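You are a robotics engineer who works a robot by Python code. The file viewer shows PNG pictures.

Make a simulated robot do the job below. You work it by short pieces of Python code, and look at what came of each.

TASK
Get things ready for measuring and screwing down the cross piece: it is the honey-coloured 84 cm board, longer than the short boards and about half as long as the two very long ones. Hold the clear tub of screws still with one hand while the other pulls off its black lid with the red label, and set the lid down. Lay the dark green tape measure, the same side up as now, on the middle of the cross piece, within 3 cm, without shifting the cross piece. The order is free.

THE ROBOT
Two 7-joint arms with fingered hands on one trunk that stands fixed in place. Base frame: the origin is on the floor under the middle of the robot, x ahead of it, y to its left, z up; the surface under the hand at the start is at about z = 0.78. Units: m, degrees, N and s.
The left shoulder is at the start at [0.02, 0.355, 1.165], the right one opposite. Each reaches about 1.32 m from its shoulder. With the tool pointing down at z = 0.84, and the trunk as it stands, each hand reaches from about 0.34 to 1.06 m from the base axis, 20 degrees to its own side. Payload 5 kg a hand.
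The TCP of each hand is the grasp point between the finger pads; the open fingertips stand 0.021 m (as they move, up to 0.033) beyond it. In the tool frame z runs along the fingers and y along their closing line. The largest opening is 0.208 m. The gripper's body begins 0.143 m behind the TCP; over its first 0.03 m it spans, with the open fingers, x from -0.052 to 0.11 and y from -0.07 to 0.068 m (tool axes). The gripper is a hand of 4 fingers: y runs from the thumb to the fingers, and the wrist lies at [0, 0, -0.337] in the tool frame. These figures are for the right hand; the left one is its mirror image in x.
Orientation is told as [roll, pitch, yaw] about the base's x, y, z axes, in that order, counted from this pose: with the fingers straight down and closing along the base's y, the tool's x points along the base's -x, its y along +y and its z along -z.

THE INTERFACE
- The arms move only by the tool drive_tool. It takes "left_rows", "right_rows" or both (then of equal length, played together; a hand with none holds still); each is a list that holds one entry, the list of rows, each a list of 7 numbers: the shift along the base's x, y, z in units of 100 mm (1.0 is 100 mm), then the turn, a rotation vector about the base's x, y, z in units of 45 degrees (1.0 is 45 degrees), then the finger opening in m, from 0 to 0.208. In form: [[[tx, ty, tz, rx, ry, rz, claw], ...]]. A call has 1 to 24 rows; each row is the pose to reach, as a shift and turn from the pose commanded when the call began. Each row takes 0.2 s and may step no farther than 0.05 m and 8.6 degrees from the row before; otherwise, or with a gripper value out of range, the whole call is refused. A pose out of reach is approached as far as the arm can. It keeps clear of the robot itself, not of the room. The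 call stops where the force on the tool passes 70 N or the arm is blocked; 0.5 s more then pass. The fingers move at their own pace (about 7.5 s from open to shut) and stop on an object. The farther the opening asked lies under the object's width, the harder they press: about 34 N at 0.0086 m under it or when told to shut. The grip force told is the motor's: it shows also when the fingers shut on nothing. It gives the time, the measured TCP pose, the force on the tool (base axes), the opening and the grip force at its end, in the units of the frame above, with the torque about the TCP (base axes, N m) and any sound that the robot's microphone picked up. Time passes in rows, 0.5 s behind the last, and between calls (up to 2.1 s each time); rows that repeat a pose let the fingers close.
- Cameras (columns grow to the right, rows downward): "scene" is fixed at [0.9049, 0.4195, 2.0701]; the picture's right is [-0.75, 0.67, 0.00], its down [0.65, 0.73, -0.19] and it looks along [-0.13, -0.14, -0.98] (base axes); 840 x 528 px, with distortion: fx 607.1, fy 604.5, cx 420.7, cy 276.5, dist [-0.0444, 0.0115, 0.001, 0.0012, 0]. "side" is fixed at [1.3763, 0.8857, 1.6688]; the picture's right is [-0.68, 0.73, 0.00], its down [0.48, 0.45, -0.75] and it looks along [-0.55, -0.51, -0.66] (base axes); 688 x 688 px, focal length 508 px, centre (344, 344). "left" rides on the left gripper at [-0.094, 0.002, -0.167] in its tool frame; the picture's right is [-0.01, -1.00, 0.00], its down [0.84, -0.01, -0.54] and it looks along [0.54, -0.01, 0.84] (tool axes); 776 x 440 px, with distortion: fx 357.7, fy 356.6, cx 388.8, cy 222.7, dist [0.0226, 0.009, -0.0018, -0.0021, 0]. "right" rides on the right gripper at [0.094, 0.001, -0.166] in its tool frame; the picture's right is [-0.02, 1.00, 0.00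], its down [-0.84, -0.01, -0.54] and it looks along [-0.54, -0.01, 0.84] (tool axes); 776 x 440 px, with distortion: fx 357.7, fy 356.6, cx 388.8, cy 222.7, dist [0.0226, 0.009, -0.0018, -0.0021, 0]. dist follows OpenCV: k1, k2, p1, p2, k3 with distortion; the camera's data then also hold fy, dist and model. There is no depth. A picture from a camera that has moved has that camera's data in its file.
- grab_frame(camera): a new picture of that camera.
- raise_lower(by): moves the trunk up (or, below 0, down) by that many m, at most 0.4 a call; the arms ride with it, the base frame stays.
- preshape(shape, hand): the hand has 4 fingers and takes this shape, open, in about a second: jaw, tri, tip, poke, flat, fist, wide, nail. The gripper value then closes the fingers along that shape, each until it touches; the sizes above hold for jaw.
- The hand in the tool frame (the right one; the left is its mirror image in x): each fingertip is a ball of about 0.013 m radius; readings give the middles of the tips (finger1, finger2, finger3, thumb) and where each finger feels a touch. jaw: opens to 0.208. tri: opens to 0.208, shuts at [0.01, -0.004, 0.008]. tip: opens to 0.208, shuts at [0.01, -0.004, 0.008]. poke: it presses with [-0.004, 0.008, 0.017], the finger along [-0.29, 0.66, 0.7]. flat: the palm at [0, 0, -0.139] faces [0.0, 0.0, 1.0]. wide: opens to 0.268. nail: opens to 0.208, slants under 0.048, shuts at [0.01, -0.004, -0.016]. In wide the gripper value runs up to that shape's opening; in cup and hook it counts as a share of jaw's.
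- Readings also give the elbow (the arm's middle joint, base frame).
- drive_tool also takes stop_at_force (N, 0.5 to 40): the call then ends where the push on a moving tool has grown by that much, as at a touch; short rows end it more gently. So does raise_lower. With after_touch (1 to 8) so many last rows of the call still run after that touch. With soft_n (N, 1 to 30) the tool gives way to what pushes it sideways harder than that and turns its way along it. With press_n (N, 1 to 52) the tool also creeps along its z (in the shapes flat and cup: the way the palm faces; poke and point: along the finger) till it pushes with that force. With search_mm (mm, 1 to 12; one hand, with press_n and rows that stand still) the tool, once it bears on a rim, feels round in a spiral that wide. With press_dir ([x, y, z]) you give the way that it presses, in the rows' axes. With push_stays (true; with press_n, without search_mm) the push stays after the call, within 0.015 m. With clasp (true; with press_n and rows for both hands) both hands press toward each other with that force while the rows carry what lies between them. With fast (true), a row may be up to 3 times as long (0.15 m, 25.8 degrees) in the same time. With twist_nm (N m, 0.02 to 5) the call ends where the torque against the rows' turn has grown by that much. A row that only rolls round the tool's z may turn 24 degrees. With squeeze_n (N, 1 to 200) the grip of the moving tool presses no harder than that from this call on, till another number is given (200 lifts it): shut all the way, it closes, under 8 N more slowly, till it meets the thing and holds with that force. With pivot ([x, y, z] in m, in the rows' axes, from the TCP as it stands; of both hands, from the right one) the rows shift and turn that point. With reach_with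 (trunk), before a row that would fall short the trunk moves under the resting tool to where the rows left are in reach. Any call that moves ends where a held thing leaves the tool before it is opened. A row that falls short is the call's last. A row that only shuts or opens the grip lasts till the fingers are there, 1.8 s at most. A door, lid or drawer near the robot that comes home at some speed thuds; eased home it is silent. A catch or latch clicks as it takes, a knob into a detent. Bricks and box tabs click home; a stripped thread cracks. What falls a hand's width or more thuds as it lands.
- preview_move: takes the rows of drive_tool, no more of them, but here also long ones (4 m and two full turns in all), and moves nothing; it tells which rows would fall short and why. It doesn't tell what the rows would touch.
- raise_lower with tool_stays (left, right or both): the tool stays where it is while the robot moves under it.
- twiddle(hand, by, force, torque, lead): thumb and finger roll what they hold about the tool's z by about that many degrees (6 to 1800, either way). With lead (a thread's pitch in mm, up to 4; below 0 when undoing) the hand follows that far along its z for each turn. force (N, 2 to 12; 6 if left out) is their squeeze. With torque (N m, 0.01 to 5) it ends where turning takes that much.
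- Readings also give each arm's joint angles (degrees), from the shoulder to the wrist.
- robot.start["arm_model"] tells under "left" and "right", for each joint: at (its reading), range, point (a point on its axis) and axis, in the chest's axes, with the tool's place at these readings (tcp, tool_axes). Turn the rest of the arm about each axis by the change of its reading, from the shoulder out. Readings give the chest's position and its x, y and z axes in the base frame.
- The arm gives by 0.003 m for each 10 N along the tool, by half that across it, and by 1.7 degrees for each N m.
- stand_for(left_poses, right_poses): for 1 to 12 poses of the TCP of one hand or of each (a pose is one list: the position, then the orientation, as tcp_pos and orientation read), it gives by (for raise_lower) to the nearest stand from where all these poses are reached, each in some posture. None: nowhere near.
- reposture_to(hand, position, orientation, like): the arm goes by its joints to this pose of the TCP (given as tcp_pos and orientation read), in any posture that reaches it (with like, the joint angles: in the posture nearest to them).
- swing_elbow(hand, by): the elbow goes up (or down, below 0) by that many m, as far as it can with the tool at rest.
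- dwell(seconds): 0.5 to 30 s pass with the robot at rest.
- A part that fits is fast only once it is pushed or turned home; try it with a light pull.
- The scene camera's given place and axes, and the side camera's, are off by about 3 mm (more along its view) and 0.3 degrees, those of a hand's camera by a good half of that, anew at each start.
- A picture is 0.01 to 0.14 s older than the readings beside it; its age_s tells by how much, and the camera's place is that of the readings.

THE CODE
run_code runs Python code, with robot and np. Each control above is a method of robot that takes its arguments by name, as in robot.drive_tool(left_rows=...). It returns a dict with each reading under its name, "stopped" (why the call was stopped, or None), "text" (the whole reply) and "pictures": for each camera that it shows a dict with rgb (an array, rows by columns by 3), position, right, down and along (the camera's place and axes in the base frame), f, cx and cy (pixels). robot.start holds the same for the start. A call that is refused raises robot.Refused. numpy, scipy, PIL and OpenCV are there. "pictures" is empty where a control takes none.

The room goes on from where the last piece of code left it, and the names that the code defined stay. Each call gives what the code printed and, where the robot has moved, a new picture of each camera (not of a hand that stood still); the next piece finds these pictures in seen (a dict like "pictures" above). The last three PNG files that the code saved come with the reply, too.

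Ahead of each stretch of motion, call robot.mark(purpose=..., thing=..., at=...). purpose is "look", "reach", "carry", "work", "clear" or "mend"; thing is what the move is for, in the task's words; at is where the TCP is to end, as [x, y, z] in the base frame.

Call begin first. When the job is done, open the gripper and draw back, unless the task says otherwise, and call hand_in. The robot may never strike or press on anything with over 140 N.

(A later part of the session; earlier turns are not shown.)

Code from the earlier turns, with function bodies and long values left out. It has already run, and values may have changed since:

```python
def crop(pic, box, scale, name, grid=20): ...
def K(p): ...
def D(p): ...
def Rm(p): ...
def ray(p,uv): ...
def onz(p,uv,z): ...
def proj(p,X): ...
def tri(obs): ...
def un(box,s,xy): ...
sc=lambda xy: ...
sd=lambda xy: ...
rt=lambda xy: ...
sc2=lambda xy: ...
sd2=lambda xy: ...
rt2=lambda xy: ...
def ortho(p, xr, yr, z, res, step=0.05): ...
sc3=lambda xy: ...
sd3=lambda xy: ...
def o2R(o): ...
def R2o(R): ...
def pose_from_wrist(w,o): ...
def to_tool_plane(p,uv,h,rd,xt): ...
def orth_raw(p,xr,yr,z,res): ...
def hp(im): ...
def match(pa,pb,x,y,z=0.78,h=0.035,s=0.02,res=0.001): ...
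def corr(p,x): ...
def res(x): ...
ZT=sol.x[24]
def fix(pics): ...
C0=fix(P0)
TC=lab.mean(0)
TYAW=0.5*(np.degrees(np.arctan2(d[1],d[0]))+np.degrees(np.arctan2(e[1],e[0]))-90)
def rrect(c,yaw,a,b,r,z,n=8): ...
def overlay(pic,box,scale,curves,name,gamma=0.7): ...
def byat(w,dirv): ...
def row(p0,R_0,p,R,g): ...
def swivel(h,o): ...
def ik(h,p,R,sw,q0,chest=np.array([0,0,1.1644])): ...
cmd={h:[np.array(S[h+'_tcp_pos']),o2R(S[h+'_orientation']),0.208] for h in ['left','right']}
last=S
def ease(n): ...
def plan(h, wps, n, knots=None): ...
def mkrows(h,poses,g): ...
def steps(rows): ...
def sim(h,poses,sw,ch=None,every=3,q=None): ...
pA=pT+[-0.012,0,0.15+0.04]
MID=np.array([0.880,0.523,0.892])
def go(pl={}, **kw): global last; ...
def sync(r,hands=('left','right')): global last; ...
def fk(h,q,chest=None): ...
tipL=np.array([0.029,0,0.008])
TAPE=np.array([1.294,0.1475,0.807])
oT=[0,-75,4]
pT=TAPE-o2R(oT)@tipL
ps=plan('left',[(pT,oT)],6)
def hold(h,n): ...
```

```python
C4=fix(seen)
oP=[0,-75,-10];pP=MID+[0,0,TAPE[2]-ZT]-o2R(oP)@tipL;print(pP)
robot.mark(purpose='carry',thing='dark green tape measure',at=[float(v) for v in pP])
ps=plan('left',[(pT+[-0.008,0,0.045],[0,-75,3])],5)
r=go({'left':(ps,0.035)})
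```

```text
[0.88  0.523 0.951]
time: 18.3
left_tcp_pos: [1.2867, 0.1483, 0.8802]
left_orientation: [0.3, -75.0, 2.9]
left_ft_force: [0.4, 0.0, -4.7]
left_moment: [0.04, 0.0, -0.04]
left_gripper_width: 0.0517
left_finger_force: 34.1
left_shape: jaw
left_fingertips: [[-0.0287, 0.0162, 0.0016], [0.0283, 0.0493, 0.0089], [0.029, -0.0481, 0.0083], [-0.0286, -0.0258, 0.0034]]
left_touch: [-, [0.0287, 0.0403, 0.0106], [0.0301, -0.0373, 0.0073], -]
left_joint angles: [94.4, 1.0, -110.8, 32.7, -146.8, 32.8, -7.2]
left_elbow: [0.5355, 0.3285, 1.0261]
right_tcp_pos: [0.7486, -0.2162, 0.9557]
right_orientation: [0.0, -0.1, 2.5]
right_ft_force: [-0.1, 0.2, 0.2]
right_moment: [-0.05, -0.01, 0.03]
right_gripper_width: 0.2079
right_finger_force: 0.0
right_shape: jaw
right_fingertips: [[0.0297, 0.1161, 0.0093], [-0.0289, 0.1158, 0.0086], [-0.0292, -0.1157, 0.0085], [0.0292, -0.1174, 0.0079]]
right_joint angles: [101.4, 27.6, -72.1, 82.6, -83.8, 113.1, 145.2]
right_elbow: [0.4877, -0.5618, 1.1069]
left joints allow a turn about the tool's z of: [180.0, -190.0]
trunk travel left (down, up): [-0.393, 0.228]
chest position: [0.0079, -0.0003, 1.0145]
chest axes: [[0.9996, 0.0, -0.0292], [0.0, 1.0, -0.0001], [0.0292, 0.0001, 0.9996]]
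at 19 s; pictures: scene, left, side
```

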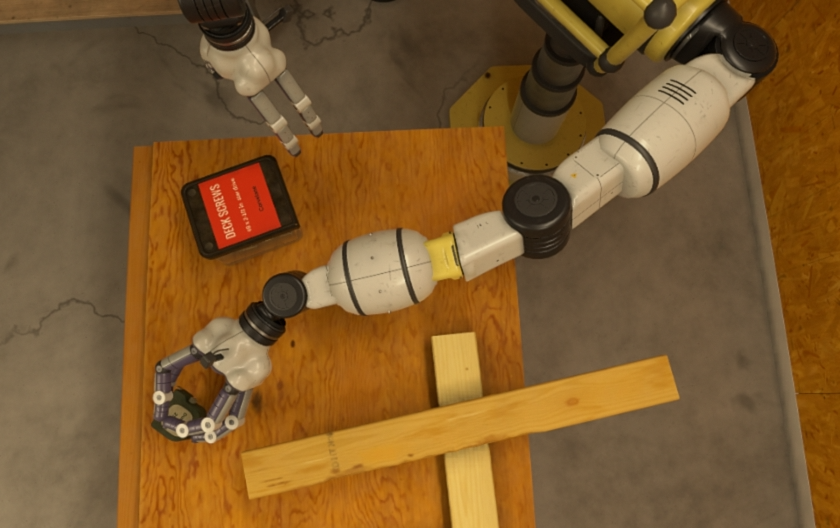

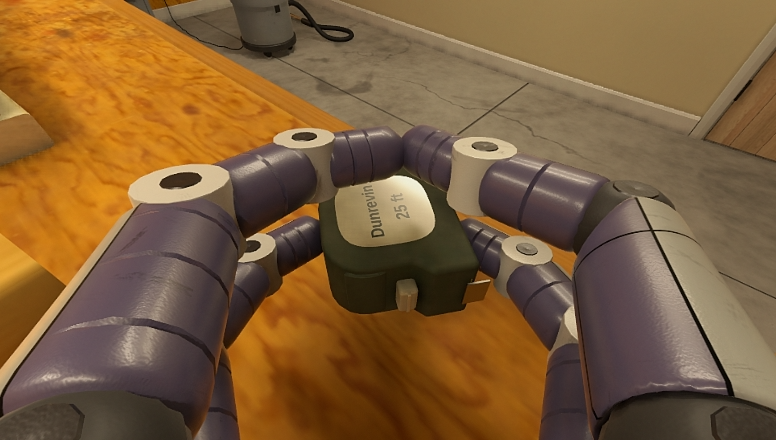

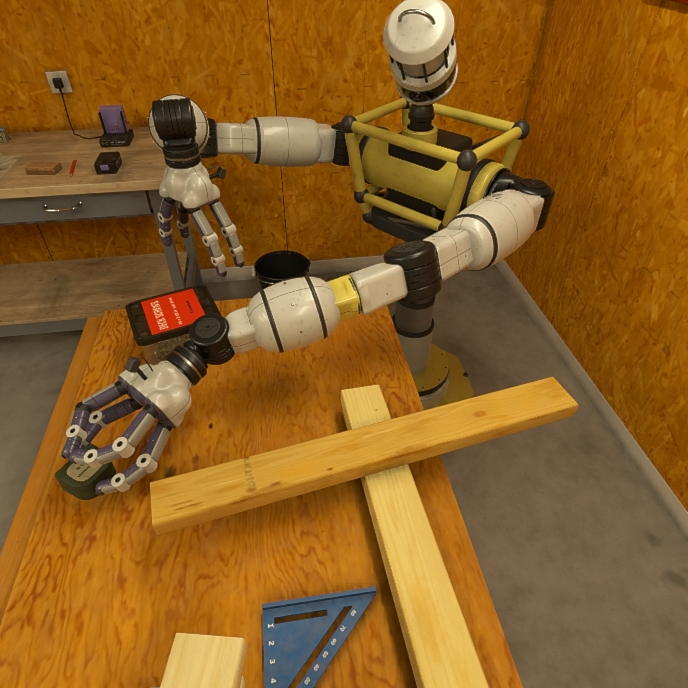

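```python
print('wall foot',onz(C0['side'],(495,259),0),onz(C0['side'],(680,515),0),onz(C0['side'],(230,282),0))
ps=plan('left',[([1.255,0.158,0.97],[0,-75,0]),([1.16,0.245,1.0],[0,-75,-5]),(pP+[0.035,-0.035,0.045],oP),(pP+[0,0,0.016],oP)],20)
rows=mkrows('left',ps,0.035);print(steps(rows));sim('left',ps,None,every=2);print(robot.preview_move(left_rows=[rows])['text'])
```

```text
wall foot [-1.247 -0.258  0.   ] [-0.164  1.121  0.   ] [ 0.018 -1.254  0.   ]
(np.float64(0.0426), np.float64(1.6))
0 [1.284 0.148 0.893] [  96.    2. -111.   35. -146.   33.   -8.] 0.0 elb [0.538 0.339 1.035] wr [0.959 0.132 0.981] 21
2 [1.271 0.152 0.944] [ 100.    6. -110.   42. -144.   35.  -10.] 0.0 elb [0.535 0.374 1.073] wr [0.945 0.144 1.032] 21
4 [1.235 0.172 0.983] [ 104.   14. -110.   56. -144.   38.   -9.] 0.0 elb [0.521 0.446 1.11 ] wr [0.909 0.18  1.07 ] 20
6 [1.177 0.228 0.999] [ 108.   26. -109.   73. -147.   39.   -8.] 0.0 elb [0.486 0.547 1.133] wr [0.852 0.253 1.086] 18
8 [1.123 0.281 1.   ] [ 110.   36. -110.   85. -150.   39.   -7.] 0.0 elb [0.445 0.623 1.137] wr [0.799 0.315 1.087] 16
10 [1.069 0.334 1.   ] [ 112.   45. -110.   94. -151.   39.   -8.] 0.0 elb [0.395 0.689 1.134] wr [0.746 0.377 1.087] 14
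12 [1.015 0.387 0.999] [ 114.   54. -112.  102. -151.   37.  -10.] 0.0 elb [0.338 0.745 1.127] wr [0.693 0.437 1.086] 12
14 [0.963 0.44  0.998] [ 117.   62. -113.  109. -149.   35.  -14.] 0.0 elb [0.276 0.791 1.114] wr [0.642 0.495 1.085] 9
16 [0.914 0.489 0.996] [ 120.   71. -115.  114. -146.   33.  -20.] 0.0 elb [0.212 0.825 1.095] wr [0.593 0.546 1.083] 6
18 [0.885 0.518 0.972] [ 120.   76. -116.  116. -148.   31.  -21.] 0.0 elb [0.175 0.841 1.074] wr [0.565 0.574 1.06 ] 5
19 [0.88  0.523 0.967] [ 119.   77. -117.  117. -148.   31.  -22.] 0.0 elb [0.168 0.843 1.069] wr [0.559 0.58  1.054] 5
every row is in reach
left fingertips at the last pose, as now bent (base frame): [[0.889, 0.535, 0.994], [0.889, 0.572, 0.936], [0.871, 0.475, 0.936], [0.886, 0.498, 0.994]]
at 21 s; pictures: scene, side
```

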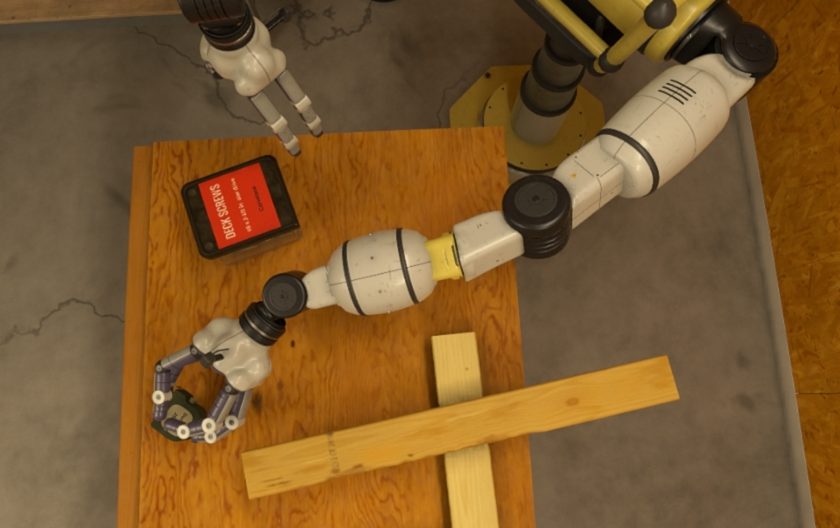

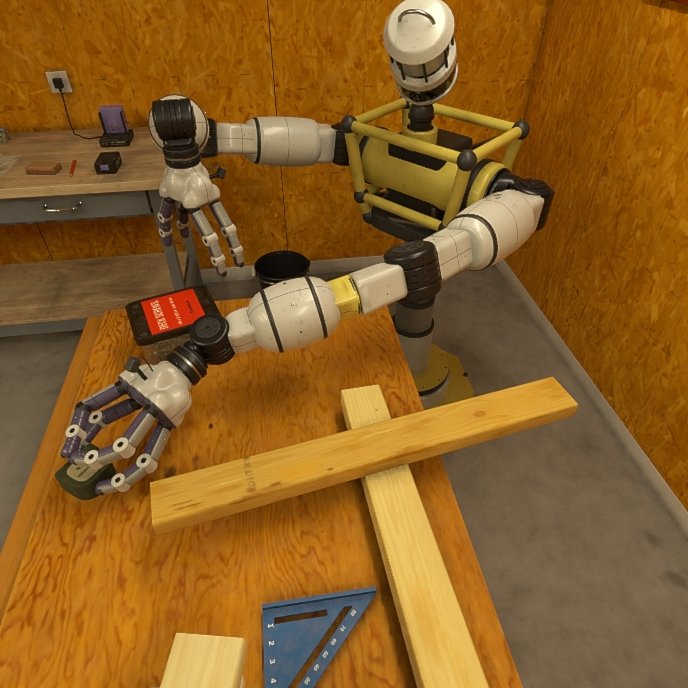

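```python
ps=plan('left',[([1.255,0.158,0.97],[0,-75,0]),([1.16,0.245,1.0],[0,-75,-5]),(pP+[0.035,-0.035,0.045],oP),(pP+[0,0,0.016],oP)],22)
r=go({'left':(ps,0.035)})
```

```text
time: 27.8
left_tcp_pos: [0.8795, 0.5232, 0.9666]
left_orientation: [-0.2, -75.2, -9.9]
left_ft_force: [-0.6, -0.2, -3.6]
left_moment: [0.01, 0.04, -0.02]
left_gripper_width: 0.0503
left_finger_force: 29.9
left_shape: jaw
left_fingertips: [[-0.0296, 0.0133, 0.0001], [0.0286, 0.0486, 0.0092], [0.0281, -0.0472, 0.0078], [-0.0292, -0.0231, 0.0031]]
left_touch: [-, [0.0291, 0.0405, 0.0111], [0.0298, -0.038, 0.0068], -]
left_joint angles: [119.6, 76.7, -117.0, 116.8, -148.9, 30.5, -21.0]
left_elbow: [0.1667, 0.8399, 1.0725]
right_tcp_pos: [0.7484, -0.216, 0.9559]
right_orientation: [0.0, -0.1, 2.5]
right_ft_force: [1.0, 0.1, -0.2]
right_moment: [0.01, 0.0, -0.03]
right_gripper_width: 0.2079
right_finger_force: 0.0
right_shape: jaw
right_fingertips: [[0.0297, 0.1161, 0.0093], [-0.0289, 0.1158, 0.0086], [-0.0292, -0.1157, 0.0085], [0.0292, -0.1174, 0.0079]]
right_joint angles: [101.4, 27.6, -72.1, 82.6, -83.8, 113.1, 145.2]
right_elbow: [0.4877, -0.5618, 1.1069]
left joints allow a turn about the tool's z of: [170.0, -210.0]
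trunk travel left (down, up): [-0.393, 0.228]
chest position: [0.0078, -0.0003, 1.0146]
chest axes: [[0.9996, -0.0001, -0.029], [0.0001, 1.0, -0.0001], [0.029, 0.0001, 0.9996]]
at 28 s; pictures: scene, left, side
```

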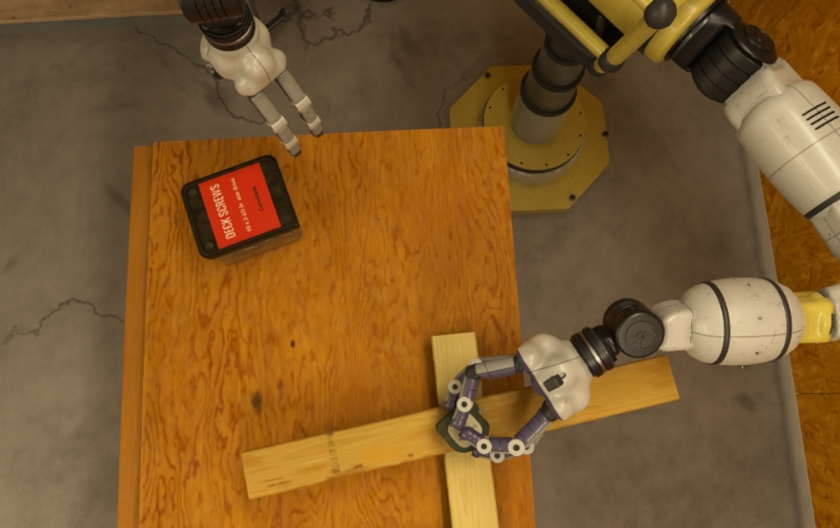

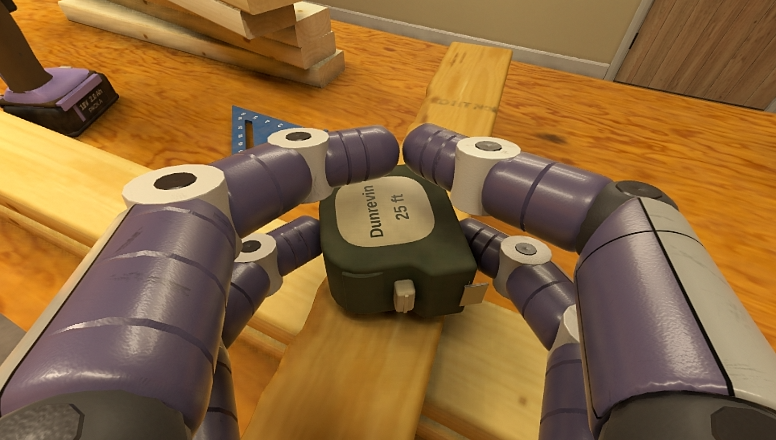

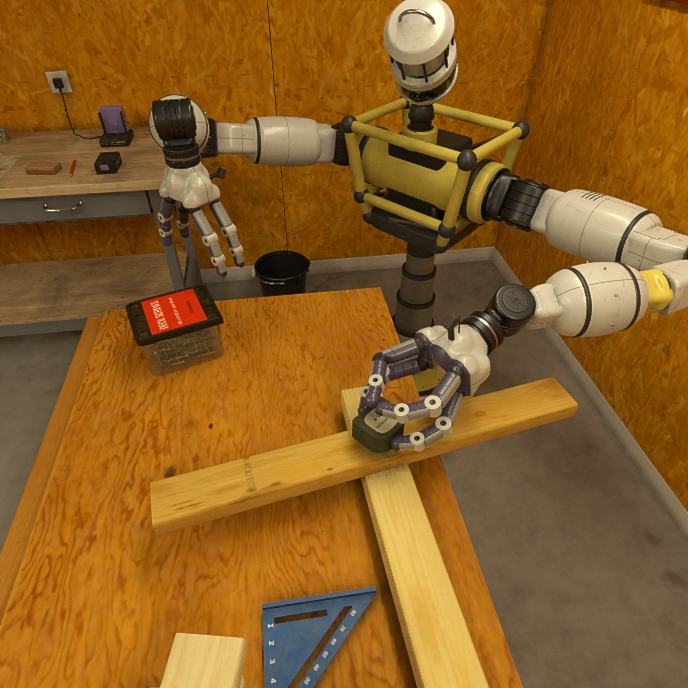

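```python
C5=fix(seen)
def line(h,ds,dirv=(0,0,-1)): return [(cmd[h][0]+np.array(dirv)*d,cmd[h][1].copy()) for d in ds]
ds=[0.004,0.008,0.011,0.0125]+list(0.0125+0.001*np.arange(1,10))
r=go({'left':(line('left',ds),0.035)},stop_at_force=3.5)
```

```text
time: 32.6
left_tcp_pos: [0.8802, 0.5224, 0.9527]
left_orientation: [-0.2, -75.1, -9.8]
left_ft_force: [-0.1, 0.5, 0.6]
left_moment: [0.02, 0.0, 0.04]
left_gripper_width: 0.0471
left_finger_force: 33.9
left_shape: jaw
left_fingertips: [[-0.0286, 0.005, -0.0025], [0.0286, 0.0486, 0.0092], [0.0287, -0.0464, 0.007], [-0.0288, -0.0159, 0.0]]
left_touch: [-, [0.0291, 0.0396, 0.0095], [0.0295, -0.0368, 0.0067], -]
left_joint angles: [117.5, 76.8, -116.2, 116.9, -151.3, 30.4, -19.3]
left_elbow: [0.1685, 0.8424, 1.0634]
right_tcp_pos: [0.7482, -0.2161, 0.9559]
right_orientation: [0.0, -0.1, 2.5]
right_ft_force: [0.0, 0.4, -0.4]
right_moment: [0.0, -0.01, -0.04]
right_gripper_width: 0.2079
right_finger_force: 0.0
right_shape: jaw
right_fingertips: [[0.0297, 0.1161, 0.0093], [-0.0289, 0.1158, 0.0086], [-0.0292, -0.1157, 0.0085], [0.0292, -0.1174, 0.0079]]
right_joint angles: [101.4, 27.6, -72.1, 82.6, -83.8, 113.1, 145.2]
right_elbow: [0.4877, -0.5618, 1.1069]
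left joints allow a turn about the tool's z of: [170.0, -210.0]
trunk travel left (down, up): [-0.393, 0.228]
chest position: [0.0076, -0.0004, 1.0146]
chest axes: [[0.9996, 0.0, -0.0288], [0.0, 1.0, 0.0], [0.0288, 0.0, 0.9996]]
stopped in row 10 (left hand): the force on the tool changed by as much as was asked; the commanded pose now lies on the row's line, as far along as the tool got
at 33 s; pictures: scene, left, side
```

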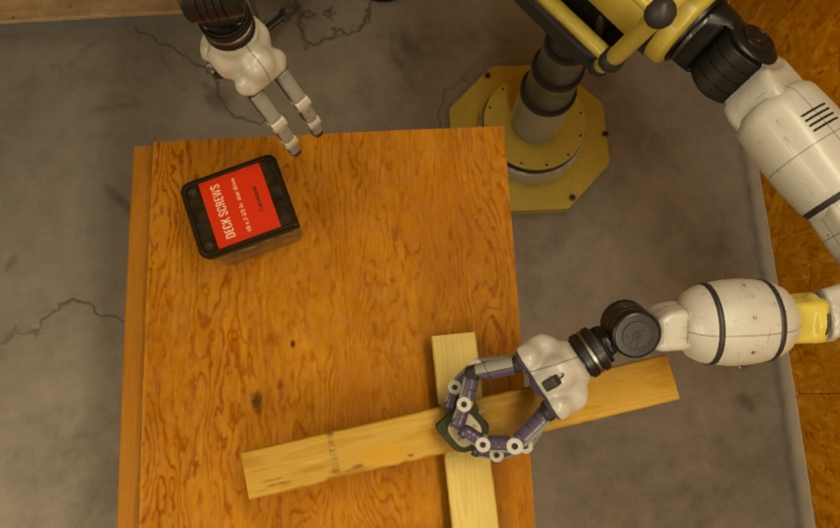

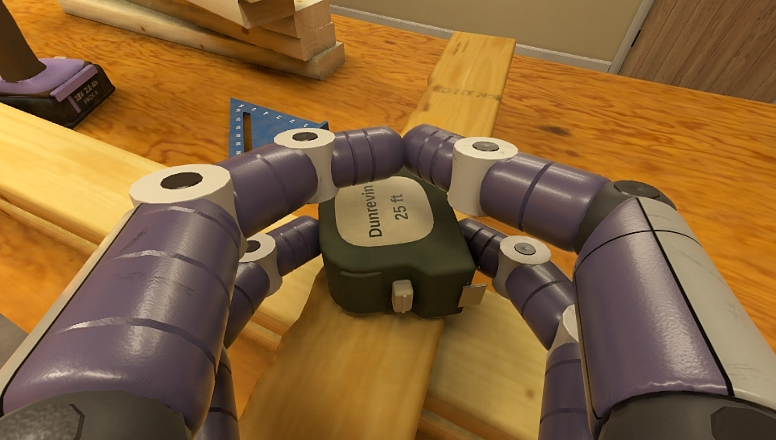

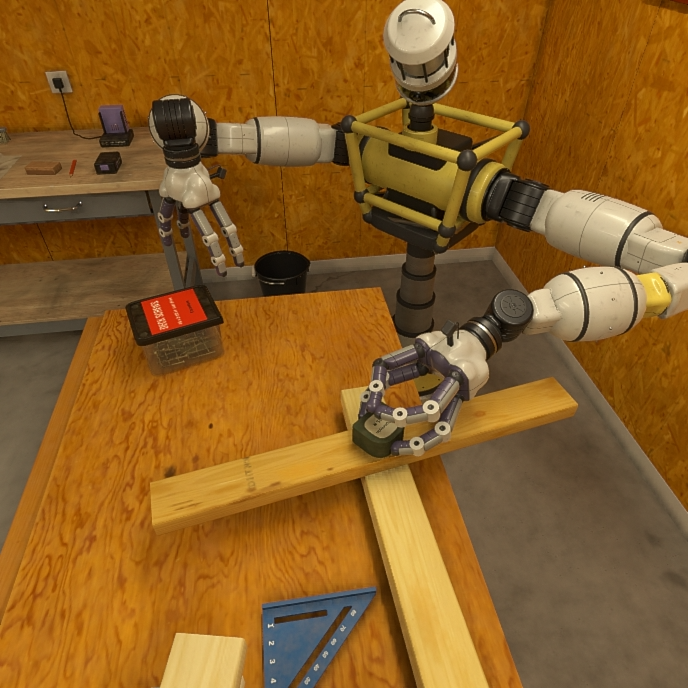

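```python
robot.mark(purpose='clear',thing='dark green tape measure',at=[0.88,0.522,1.103])
r=go({'left':(hold('left',1),0.208)})
ft=np.array(r['left_fingertips'])
if min(abs(ft[1,1]),abs(ft[2,1]))>0.058:
    r=robot.raise_lower(by=0.15);print(r['text']);sync(r)
```

```text
time: 35.3
left_tcp_pos: [0.8799, 0.5223, 0.9527]
left_orientation: [-0.3, -75.0, -9.7]
left_ft_force: [-0.6, -1.0, 0.1]
left_mean force: [-0.13, 0.16, 0.12]
left_moment: [-0.04, 0.01, -0.01]
left_gripper_width: 0.2079
left_finger_force: 0.0
left_shape: jaw
left_fingertips: [[-0.0294, 0.1157, 0.0084], [0.029, 0.1175, 0.0088], [0.0289, -0.1154, 0.009], [-0.0285, -0.1171, 0.0094]]
left_joint angles: [117.5, 76.8, -116.3, 116.9, -151.2, 30.3, -19.4]
left_elbow: [0.168, 0.8444, 1.0633]
right_tcp_pos: [0.7483, -0.216, 0.956]
right_orientation: [0.0, -0.1, 2.5]
right_ft_force: [-0.6, -0.7, 0.0]
right_mean force: [-0.03, 0.29, 0.16]
right_moment: [-0.01, 0.01, 0.0]
right_gripper_width: 0.2079
right_finger_force: 0.0
right_shape: jaw
right_fingertips: [[0.0297, 0.1161, 0.0093], [-0.0289, 0.1158, 0.0086], [-0.0292, -0.1157, 0.0085], [0.0292, -0.1174, 0.0079]]
right_joint angles: [101.4, 27.6, -72.1, 82.6, -83.8, 113.1, 145.2]
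right_elbow: [0.4877, -0.5618, 1.1069]
left joints allow a turn about the tool's z of: [170.0, -210.0]
trunk travel left (down, up): [-0.393, 0.228]
chest position: [0.0076, -0.0004, 1.0146]
chest axes: [[0.9996, 0.0, -0.0288], [0.0, 1.0, 0.0], [0.0288, 0.0, 0.9996]]
time: 37.8
left_tcp_pos: [0.8793, 0.5227, 1.1008]
left_orientation: [-0.3, -74.8, -9.9]
left_ft_force: [-0.3, 0.0, -0.1]
left_moment: [0.02, 0.02, 0.02]
left_gripper_width: 0.2079
left_finger_force: 0.1
left_shape: jaw
left_fingertips: [[-0.0294, 0.1157, 0.0084], [0.029, 0.1175, 0.0088], [0.0289, -0.1154, 0.009], [-0.0285, -0.1171, 0.0094]]
left_joint angles: [66.5, 75.6, -59.8, 115.9, -141.8, 37.1, -38.6]
left_elbow: [0.1729, 0.8387, 1.1181]
right_tcp_pos: [0.749, -0.2169, 1.1058]
right_orientation: [0.0, 0.0, 2.5]
right_ft_force: [0.3, -0.2, 0.5]
right_moment: [0.05, 0.07, 0.03]
right_gripper_width: 0.2079
right_finger_force: 0.0
right_shape: jaw
right_fingertips: [[0.0297, 0.1161, 0.0093], [-0.0289, 0.1158, 0.0086], [-0.0292, -0.1157, 0.0085], [0.0292, -0.1174, 0.0079]]
right_joint angles: [100.5, 27.2, -73.2, 81.2, -83.5, 112.6, 144.2]
right_elbow: [0.481, -0.5573, 1.2575]
trunk travel left (down, up): [-0.543, 0.078]
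chest position: [0.0011, 0.0005, 1.1636]
chest axes: [[1.0, 0.0, -0.0022], [0.0, 1.0, 0.0], [0.0022, 0.0, 1.0]]
at 38 s; pictures: scene, right, left, side
```

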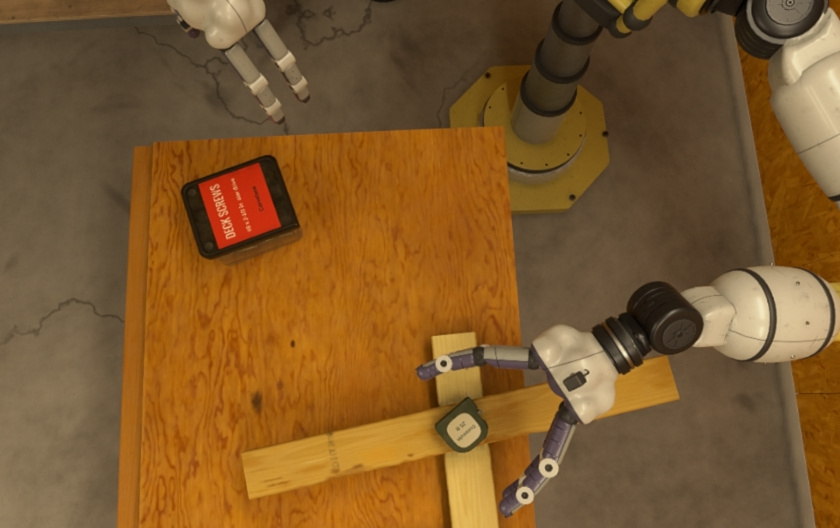

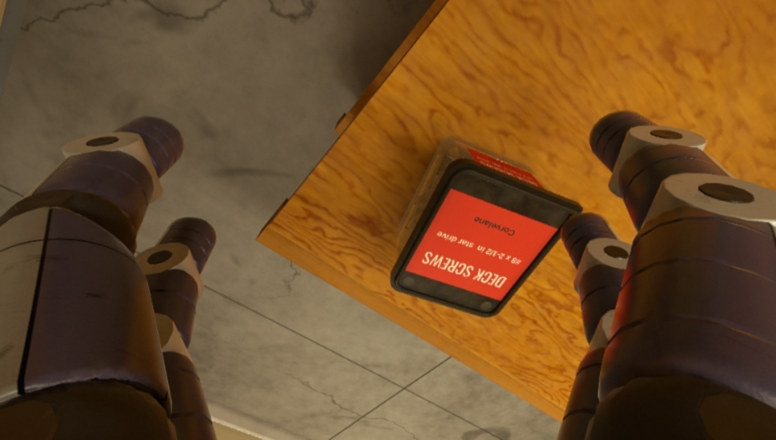

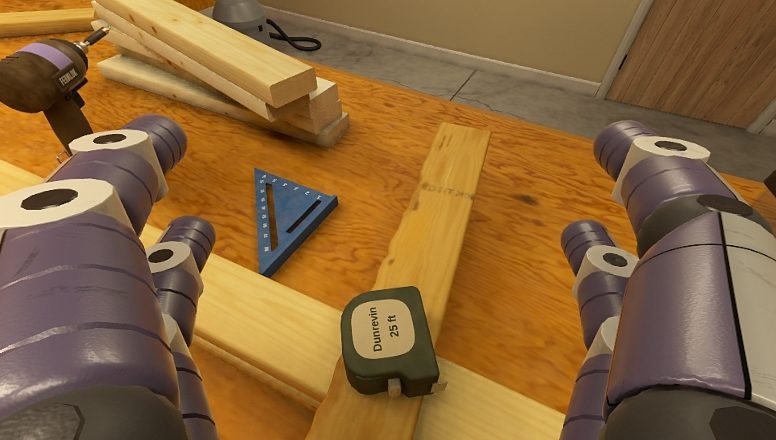

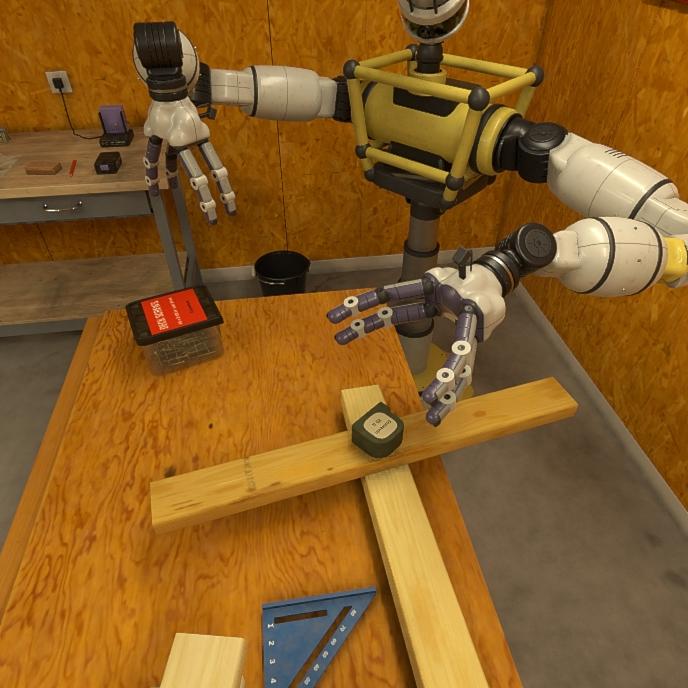

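```python
C6=fix(seen)
print('tape label',tri([(C6['scene'],(462,428.5)),(C6['side'],(381,424)),(C6['left'],(383.5,328))]))
ua=np.array([np.cos(np.radians(TYAW)),np.sin(np.radians(TYAW)),0]);ub=np.array([-ua[1],ua[0],0])
LC=np.array([TC[0],TC[1],0])+0.002*ua;print(LC)
def tubp(s,n,z): return LC+ua*s+ub*n+[0,0,z]
oH=[0,-80,TYAW]
qnow=np.array(last['left_joint angles'])
handpts=np.array([[sx*0.045,sy*0.13,0.015] for sx in(-1,1) for sy in(-1,1)]+[[sx*0.056,sy*0.07,-0.16] for sx in(-1,1) for sy in(-1,1)])
for z in [0.93]:
    ppre=tubp(-0.17,0.02,z);qpre,e,oo=ik('left',ppre,o2R(oH),22,np.array([90,19,-124,118,-12,-80,-150.]));print(ppre,qpre,e,oo[3])
    for t in np.linspace(0,1,11):
        q=qnow+(qpre-qnow)*t;p,R,o=fk('left',q);hp_=handpts@R.T+p;print(round(t,1),p,R[:,2],'low',hp_[hp_[:,2].argmin()],'elb',o[3],'wr',o[5])
```

```text
tape label (array([0.884, 0.524, 0.943]), [[1.4, 0.4], [-1.7, -0.2], [-0.4, 0.8]])
[ 0.928 -0.098  0.   ]
[ 0.775 -0.02   0.93 ] [  97.723   21.451 -120.648  121.686   -4.56   -76.562 -154.06 ] 1.797535164523483e-15 [0.504 0.512 1.21 ]
0.0 [0.88  0.523 1.102] [ 0.951 -0.17  -0.26 ] low [0.906 0.651 1.054] elb [0.173 0.841 1.117] wr [0.56 0.58 1.19]
0.1 [0.86  0.359 1.081] [ 0.839 -0.486 -0.243] low [0.924 0.467 1.023] elb [0.218 0.824 1.106] wr [0.577 0.522 1.163]
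0.2 [0.818 0.221 1.091] [ 0.684 -0.715 -0.145] low [0.909 0.3   1.024] elb [0.262 0.802 1.1  ] wr [0.587 0.461 1.14 ]
0.3 [0.773 0.117 1.12 ] [ 0.543 -0.84   0.   ] low [0.879 0.168 1.047] elb [0.305 0.776 1.099] wr [0.59 0.4  1.12]
0.4 [0.74  0.044 1.151] [ 0.458 -0.876  0.148] low [0.718 0.199 1.055] elb [0.346 0.746 1.104] wr [0.585 0.34  1.101]
0.5 [ 0.727 -0.005  1.171] [ 0.451 -0.854  0.259] low [0.706 0.137 1.056] elb [0.383 0.713 1.112] wr [0.575 0.283 1.084]
0.6 [ 0.732 -0.039  1.168] [ 0.516 -0.801  0.303] low [0.699 0.092 1.045] elb [0.417 0.677 1.126] wr [0.558 0.231 1.066]
0.7 [ 0.748 -0.062  1.137] [ 0.626 -0.734  0.265] low [0.693 0.066 1.018] elb [0.446 0.639 1.142] wr [0.537 0.185 1.048]
0.8 [ 0.766 -0.07   1.08 ] [ 0.748 -0.646  0.152] low [0.684 0.059 0.978] elb [0.471 0.598 1.162] wr [0.514 0.148 1.029]
0.9 [ 0.777 -0.058  1.006] [ 0.852 -0.523 -0.009] low [0.849 0.032 0.93 ] elb [0.491 0.556 1.185] wr [0.489 0.118 1.009]
1.0 [ 0.777 -0.019  0.929] [ 0.922 -0.346 -0.174] low [0.829 0.1   0.882] elb [0.505 0.512 1.209] wr [0.466 0.097 0.988]
at 38 s; pictures: none, as the robot has not moved
```

```python
for pI,oI,sw in [([0.81,0.13,1.02],[0,-80,-35],20),([0.82,0.16,1.03],[0,-78,-40],20),([0.80,0.08,1.0],[0,-78,-35],22)]:
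    qI,e,oo=ik('left',np.array(pI),o2R(oI),sw,np.array([100,40,-124,118,-12,-50,-150.]));print(pI,qI,e,oo[3])
    for t in np.linspace(0,1,9):
        q=qnow+(qI-qnow)*t;p,R,o=fk('left',q);hp_=handpts@R.T+p;print(round(t,2),p,R2o(R).round(0),R[:,1],'low',hp_[hp_[:,2].argmin()],'miny',hp_[hp_[:,1].argmin()])
```

```text
[0.81, 0.13, 1.02] [ 108.15    49.412 -122.695  124.081  -13.703  -36.921 -156.506] 5.636659944445825e-14 [0.364 0.722 1.255]
0.0 [0.88  0.523 1.102] [ -0. -75. -10.] [ 0.176  0.984 -0.001] low [0.906 0.651 1.054] miny [0.883 0.391 1.142]
0.12 [0.854 0.386 1.074] [ -8. -73. -20.] [ 0.458  0.888 -0.038] low [0.914 0.499 1.022] miny [0.819 0.259 1.118]
0.25 [0.814 0.271 1.074] [-19. -75. -23.] [ 0.662  0.745 -0.082] low [0.901 0.363 1.016] miny [0.749 0.16  1.125]
0.38 [0.776 0.186 1.091] [-38. -79. -14.] [ 0.782  0.613 -0.114] low [0.879 0.256 1.03 ] miny [0.692 0.093 1.148]
0.5 [0.753 0.13  1.111] [-71. -82.  13.] [ 0.833  0.536 -0.134] low [0.863 0.185 1.048] miny [0.646 0.046 1.083]
0.62 [0.749 0.098 1.121] [-98. -82.  41.] [ 0.833  0.534 -0.145] low [0.715 0.264 1.052] miny [0.644 0.011 1.095]
0.75 [0.764 0.086 1.111] [-101.  -82.   49.] [ 0.787  0.6   -0.142] low [0.716 0.249 1.041] miny [ 0.666 -0.008  1.085]
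0.88 [0.788 0.096 1.076] [-69. -84.  25.] [ 0.697  0.709 -0.103] low [0.885 0.176 1.017] miny [ 0.704 -0.009  1.044]
1.0 [0.811 0.13  1.019] [ -0. -80. -35.] [ 0.574  0.819 -0.   ] low [0.891 0.233 0.972] miny [0.755 0.011 1.061]
[0.82, 0.16, 1.03] [ 111.812   53.421 -124.606  120.567  -15.787  -23.524 -154.892] 1.1973462070520572e-11 [0.333 0.746 1.266]
0.0 [0.88  0.523 1.102] [ -0. -75. -10.] [ 0.176  0.984 -0.001] low [0.906 0.651 1.054] miny [0.883 0.391 1.142]
0.12 [0.858 0.404 1.07 ] [ -5. -72. -20.] [ 0.428  0.903 -0.028] low [0.914 0.52  1.019] miny [0.828 0.276 1.112]
0.25 [0.825 0.303 1.062] [-13. -73. -26.] [ 0.621  0.781 -0.065] low [0.905 0.401 1.006] miny [0.767 0.186 1.109]
0.38 [0.793 0.224 1.069] [-22. -76. -27.] [ 0.744  0.661 -0.094] low [0.889 0.304 1.01 ] miny [0.716 0.122 1.121]
0.5 [0.771 0.169 1.082] [-35. -79. -20.] [ 0.807  0.58  -0.111] low [0.876 0.235 1.021] miny [0.683 0.079 1.139]
0.62 [0.765 0.136 1.091] [-49. -81.  -7.] [ 0.822  0.557 -0.115] low [0.873 0.197 1.031] miny [0.673 0.05  1.149]
0.75 [0.775 0.123 1.088] [-52. -82.  -1.] [ 0.798  0.593 -0.106] low [0.882 0.188 1.029] miny [0.686 0.034 1.145]
0.88 [0.797 0.131 1.067] [-32. -82. -16.] [ 0.737  0.672 -0.073] low [0.896 0.209 1.012] miny [0.717 0.031 1.12 ]
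1.0 [0.821 0.161 1.029] [  0. -78. -40.] [ 0.643  0.766 -0.   ] low [0.909 0.257 0.982] miny [0.756 0.045 1.07 ]
[0.8, 0.08, 1.0] [ 107.591   43.02  -122.885  124.167   -9.817  -42.142 -157.087] 1.0705487787047252e-14 [0.402 0.68  1.263]
0.0 [0.88  0.523 1.102] [ -0. -75. -10.] [ 0.176  0.984 -0.001] low [0.906 0.651 1.054] miny [0.883 0.391 1.142]
0.12 [0.853 0.371 1.075] [-11. -74. -18.] [ 0.477  0.877 -0.052] low [0.916 0.482 1.021] miny [0.816 0.246 1.121]
0.25 [0.81  0.245 1.079] [-26. -76. -19.] [ 0.688  0.718 -0.105] low [0.899 0.332 1.018] miny [0.741 0.138 1.133]
0.38 [0.768 0.153 1.1  ] [-52. -80.  -3.] [ 0.807  0.573 -0.143] low [0.873 0.215 1.035] miny [0.679 0.065 1.161]
0.5 [0.742 0.091 1.121] [-88. -80.  28.] [ 0.854  0.493 -0.168] low [0.854 0.138 1.055] miny [0.632 0.01  1.099]
0.62 [0.739 0.054 1.129] [-107.  -79.   48.] [ 0.848  0.496 -0.185] low [0.709 0.218 1.052] miny [ 0.631 -0.03   1.11 ]
0.75 [0.755 0.038 1.112] [-104.  -79.   50.] [ 0.797  0.575 -0.184] low [0.709 0.199 1.036] miny [ 0.654 -0.055  1.092]
0.88 [0.779 0.045 1.066] [-71. -82.  25.] [ 0.702  0.7   -0.133] low [0.875 0.123 1.004] miny [ 0.693 -0.059  1.038]
1.0 [0.801 0.081 0.999] [ -0. -78. -35.] [ 0.574  0.819 -0.   ] low [0.88  0.184 0.952] miny [ 0.746 -0.04   1.04 ]
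at 38 s; pictures: none, as the robot has not moved
```

```python
oH=[0,-83,TYAW];pH=tubp(-0.039,0,0.798)-o2R(oH)@tipL;print(pH)
robot.mark(purpose='reach',thing='clear tub of screws',at=[float(v) for v in pH])
try:
    r=robot.reposture_to(hand='left',position=[0.82,0.16,1.03],orientation=[0,-78,-40],like=[111.8,53.4,-124.6,120.6,-15.8,-23.5,-154.9]);print(r['text']);sync(r)
except robot.Refused as e: print('refused',e)
```

```text
[ 0.887 -0.083  0.828]
time: 42.4
left_tcp_pos: [0.8202, 0.1586, 1.0308]
left_orientation: [0.5, -78.1, -40.7]
left_ft_force: [-0.4, 0.5, -0.2]
left_moment: [-0.04, -0.02, 0.0]
left_gripper_width: 0.2079
left_finger_force: 0.0
left_shape: jaw
left_fingertips: [[-0.0289, 0.1171, 0.0077], [0.0288, 0.1174, 0.0075], [0.0291, -0.1172, 0.0095], [-0.0285, -0.1171, 0.0094]]
left_joint angles: [111.8, 53.5, -124.6, 120.5, -16.5, -23.2, -154.4]
left_elbow: [0.334, 0.7469, 1.2656]
right_tcp_pos: [0.7486, -0.2158, 1.1068]
right_orientation: [0.0, -0.1, 2.5]
right_ft_force: [-0.4, 1.1, 0.7]
right_moment: [0.0, -0.04, 0.01]
right_gripper_width: 0.2079
right_finger_force: 0.1
right_shape: jaw
right_fingertips: [[0.0297, 0.1161, 0.0093], [-0.0289, 0.1158, 0.0086], [-0.0292, -0.1157, 0.0085], [0.0292, -0.1174, 0.0079]]
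right_joint angles: [100.7, 27.3, -73.6, 81.3, -83.3, 112.3, 144.2]
right_elbow: [0.4809, -0.5592, 1.2606]
trunk travel left (down, up): [-0.543, 0.078]
chest position: [-0.0008, 0.0006, 1.1634]
chest axes: [[1.0, 0.0, -0.0018], [0.0, 1.0, 0.0], [0.0018, 0.0, 1.0]]
at 42 s; pictures: scene, left, side
```

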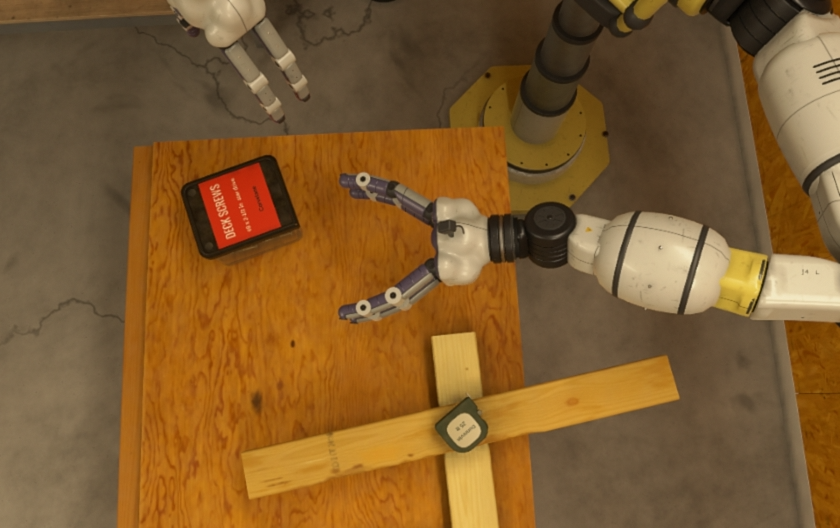

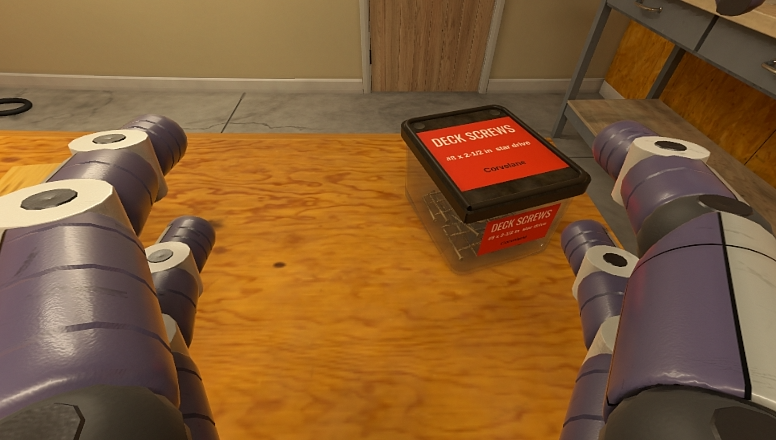

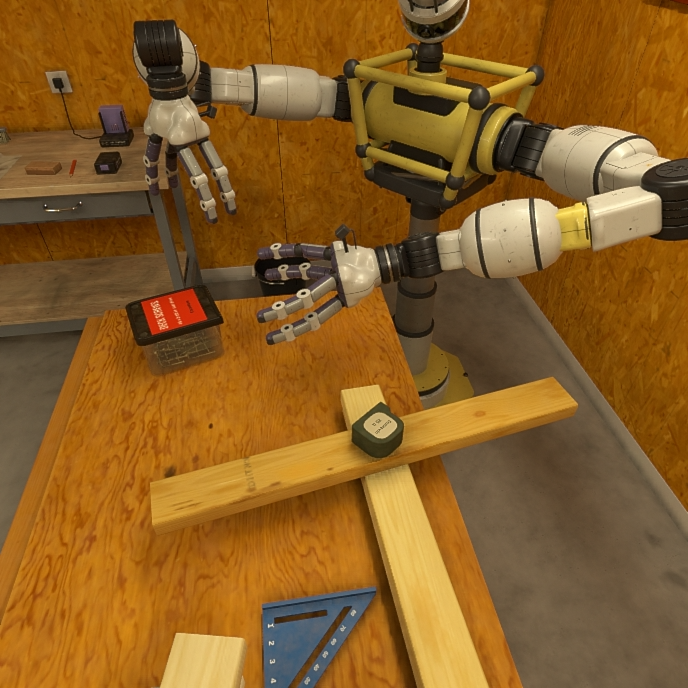

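```python
C7=fix(seen)
cmd['left']=[np.array([0.82,0.16,1.03]),o2R([0,-78,-40]),0.208]
cur=[rrect(LC,TYAW,0.1015,0.083,0.018,0.906),rrect(LC,TYAW,0.1015,0.083,0.018,0.889),rrect(LC,TYAW,0.091,0.074,0.018,0.779)]
overlay(C7['left'],(385,90,605,290),5,cur,'a.png')
pPre=tubp(-0.135,0,0.842);oPre=[0,-82,TYAW]
psL=plan('left',[(tubp(-0.165,0.035,0.90),[0,-80,-24]),(pPre,oPre)],14)
oL=[0,0,TYAW];pL=tubp(-0.012,0,0.897+0.008)
psR=plan('right',[(tubp(-0.04,-0.03,1.04),[0,0,-16]),(pL+[0,0,0.065],oL)],14)
sim('left',psL,None,every=2);sim('right',psR,None,every=2)
rl=mkrows('left',psL+[(pH,o2R(oH))],0.208);rr=mkrows('right',psR+[(pL,o2R(oL))],0.208);print(steps(rl[:-1]),steps(rr[:-1]))
print(robot.preview_move(left_rows=[rl],right_rows=[rr])['text'])
def spheres(h,p,R,g=0.208):
    m=-1 if h=='left' else 1;ty=g/2+0.013;out=[]
    ch=np.array([[0.04,-0.15],[0.088,-0.08],[0.5*(0.093+ty),-0.032],[ty,0.008]])
    for sx in(-1,1):
        for sy in(-1,1):
            for i in range(3):
                for t in np.linspace(0,1,5):
                    y,z=ch[i]*(1-t)+ch[i+1]*t;out.append([sx*0.029,sy*y,z,[0.018,0.017,0.017-0.004*t][i]])
    out+= [[0,0,-0.19,0.07],[m*0.094,0,-0.175,0.022],[0,0,-0.27,0.05],[0,0,-0.337,0.07]]
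    out=np.array(out);return np.c_[out[:,:3]@R.T+p,out[:,3]]
def gap(a,b): return (np.linalg.norm(a[:,None,:3]-b[None,:,:3],axis=2)-a[:,None,3]-b[None,:,3]).min()
print([round(gap(spheres('left',*a),spheres('right',*b)),3) for a,b in zip(psL+[(pH,o2R(oH))],psR+[(pL,o2R(oL))])])
def tubgap(sp):
    d=sp[:,:3]-LC;q=np.c_[abs(d@ua)-0.103,abs(d@ub)-0.086,sp[:,2]-0.908];return (np.linalg.norm(np.maximum(q,0),axis=1)-sp[:,3]).min()
print([round(tubgap(spheres('left',*a)),3) for a in psL])
```

```text
0 [0.817 0.154 1.027] [ 112.   52. -125.  121.  -15.  -26. -155.] 0.0 elb [0.338 0.741 1.268] wr [0.562 0.363 1.097] 21
2 [0.805 0.125 1.01 ] [ 111.   48. -125.  124.  -13.  -35. -155.] 0.0 elb [0.366 0.716 1.27 ] wr [0.54 0.32 1.08] 22
4 [0.793 0.081 0.98 ] [ 107.   41. -124.  125.  -11.  -49. -155.] 0.0 elb [0.413 0.667 1.258] wr [0.513 0.257 1.048] 23
6 [0.787 0.041 0.948] [ 102.   34. -123.  124.  -10.  -59. -155.] 0.0 elb [0.455 0.613 1.232] wr [0.496 0.198 1.012] 23
8 [0.785 0.004 0.912] [  97.   27. -122.  121.  -10.  -68. -154.] 0.0 elb [0.487 0.559 1.198] wr [0.485 0.145 0.972] 22
10 [ 0.79  -0.029  0.874] [  92.   21. -122.  116.  -12.  -74. -153.] 0.0 elb [0.507 0.508 1.158] wr [0.482 0.097 0.928] 20
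12 [ 0.799 -0.047  0.847] [  89.   18. -122.  112.  -13.  -76. -152.] 0.0 elb [0.514 0.479 1.131] wr [0.487 0.071 0.896] 20
13 [ 0.801 -0.051  0.842] [  88.   17. -122.  111.  -14.  -76. -152.] 0.0 elb [0.515 0.474 1.126] wr [0.489 0.067 0.889] 19
0 [ 0.754 -0.211  1.107] [101.  27. -74.  80. -84. 112. 144.] 0.0 elb [ 0.481 -0.551  1.262] wr [ 0.753 -0.211  1.444] -11
2 [ 0.78  -0.188  1.102] [101.  23. -75.  74. -85. 111. 146.] 0.0 elb [ 0.492 -0.519  1.265] wr [ 0.779 -0.188  1.44 ] -10
4 [ 0.817 -0.157  1.088] [101.  17. -76.  66. -87. 110. 148.] 0.0 elb [ 0.506 -0.473  1.265] wr [ 0.817 -0.156  1.425] -9
6 [ 0.85  -0.131  1.066] [100.  13. -78.  58. -89. 108. 149.] 0.0 elb [ 0.515 -0.431  1.261] wr [ 0.85  -0.131  1.403] -8
8 [ 0.879 -0.113  1.041] [ 99.   8. -79.  51. -91. 105. 149.] 0.0 elb [ 0.521 -0.394  1.253] wr [ 0.879 -0.113  1.378] -8
10 [ 0.902 -0.1    1.005] [ 98.   5. -80.  44. -92. 103. 148.] 0.0 elb [ 0.525 -0.363  1.239] wr [ 0.902 -0.1    1.342] -7
12 [ 0.914 -0.095  0.976] [ 96.   3. -81.  41. -93. 101. 148.] 0.0 elb [ 0.526 -0.349  1.225] wr [ 0.914 -0.095  1.313] -7
13 [ 0.916 -0.094  0.97 ] [ 96.   3. -81.  40. -93. 101. 148.] 0.0 elb [ 0.527 -0.346  1.223] wr [ 0.916 -0.094  1.307] -7
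(np.float64(0.0274), np.float64(2.2)) (np.float64(0.0263), np.float64(2.8))
every row is in reach
left fingertips at the last pose, as now bent (base frame): [[0.939, 0.023, 0.856], [0.932, 0.025, 0.798], [0.851, -0.194, 0.798], [0.858, -0.197, 0.855]]
right fingertips at the last pose, as now bent (base frame): [[0.93, 0.025, 0.896], [0.984, 0.005, 0.895], [0.903, -0.212, 0.895], [0.848, -0.193, 0.896]]
[np.float64(0.131), np.float64(0.111), np.float64(0.083), np.float64(0.064), np.float64(0.07), np.float64(0.091), np.float64(0.119), np.float64(0.125), np.float64(0.114), np.float64(0.107), np.float64(0.103), np.float64(0.1), np.float64(0.098), np.float64(0.098), np.float64(0.013)]
[np.float64(0.14), np.float64(0.135), np.float64(0.127), np.float64(0.115), np.float64(0.102), np.float64(0.09), np.float64(0.078), np.float64(0.069), np.float64(0.057), np.float64(0.042), np.float64(0.031), np.float64(0.026), np.float64(0.024), np.float64(0.024)]
at 42 s; pictures: scene, side, a.png
```

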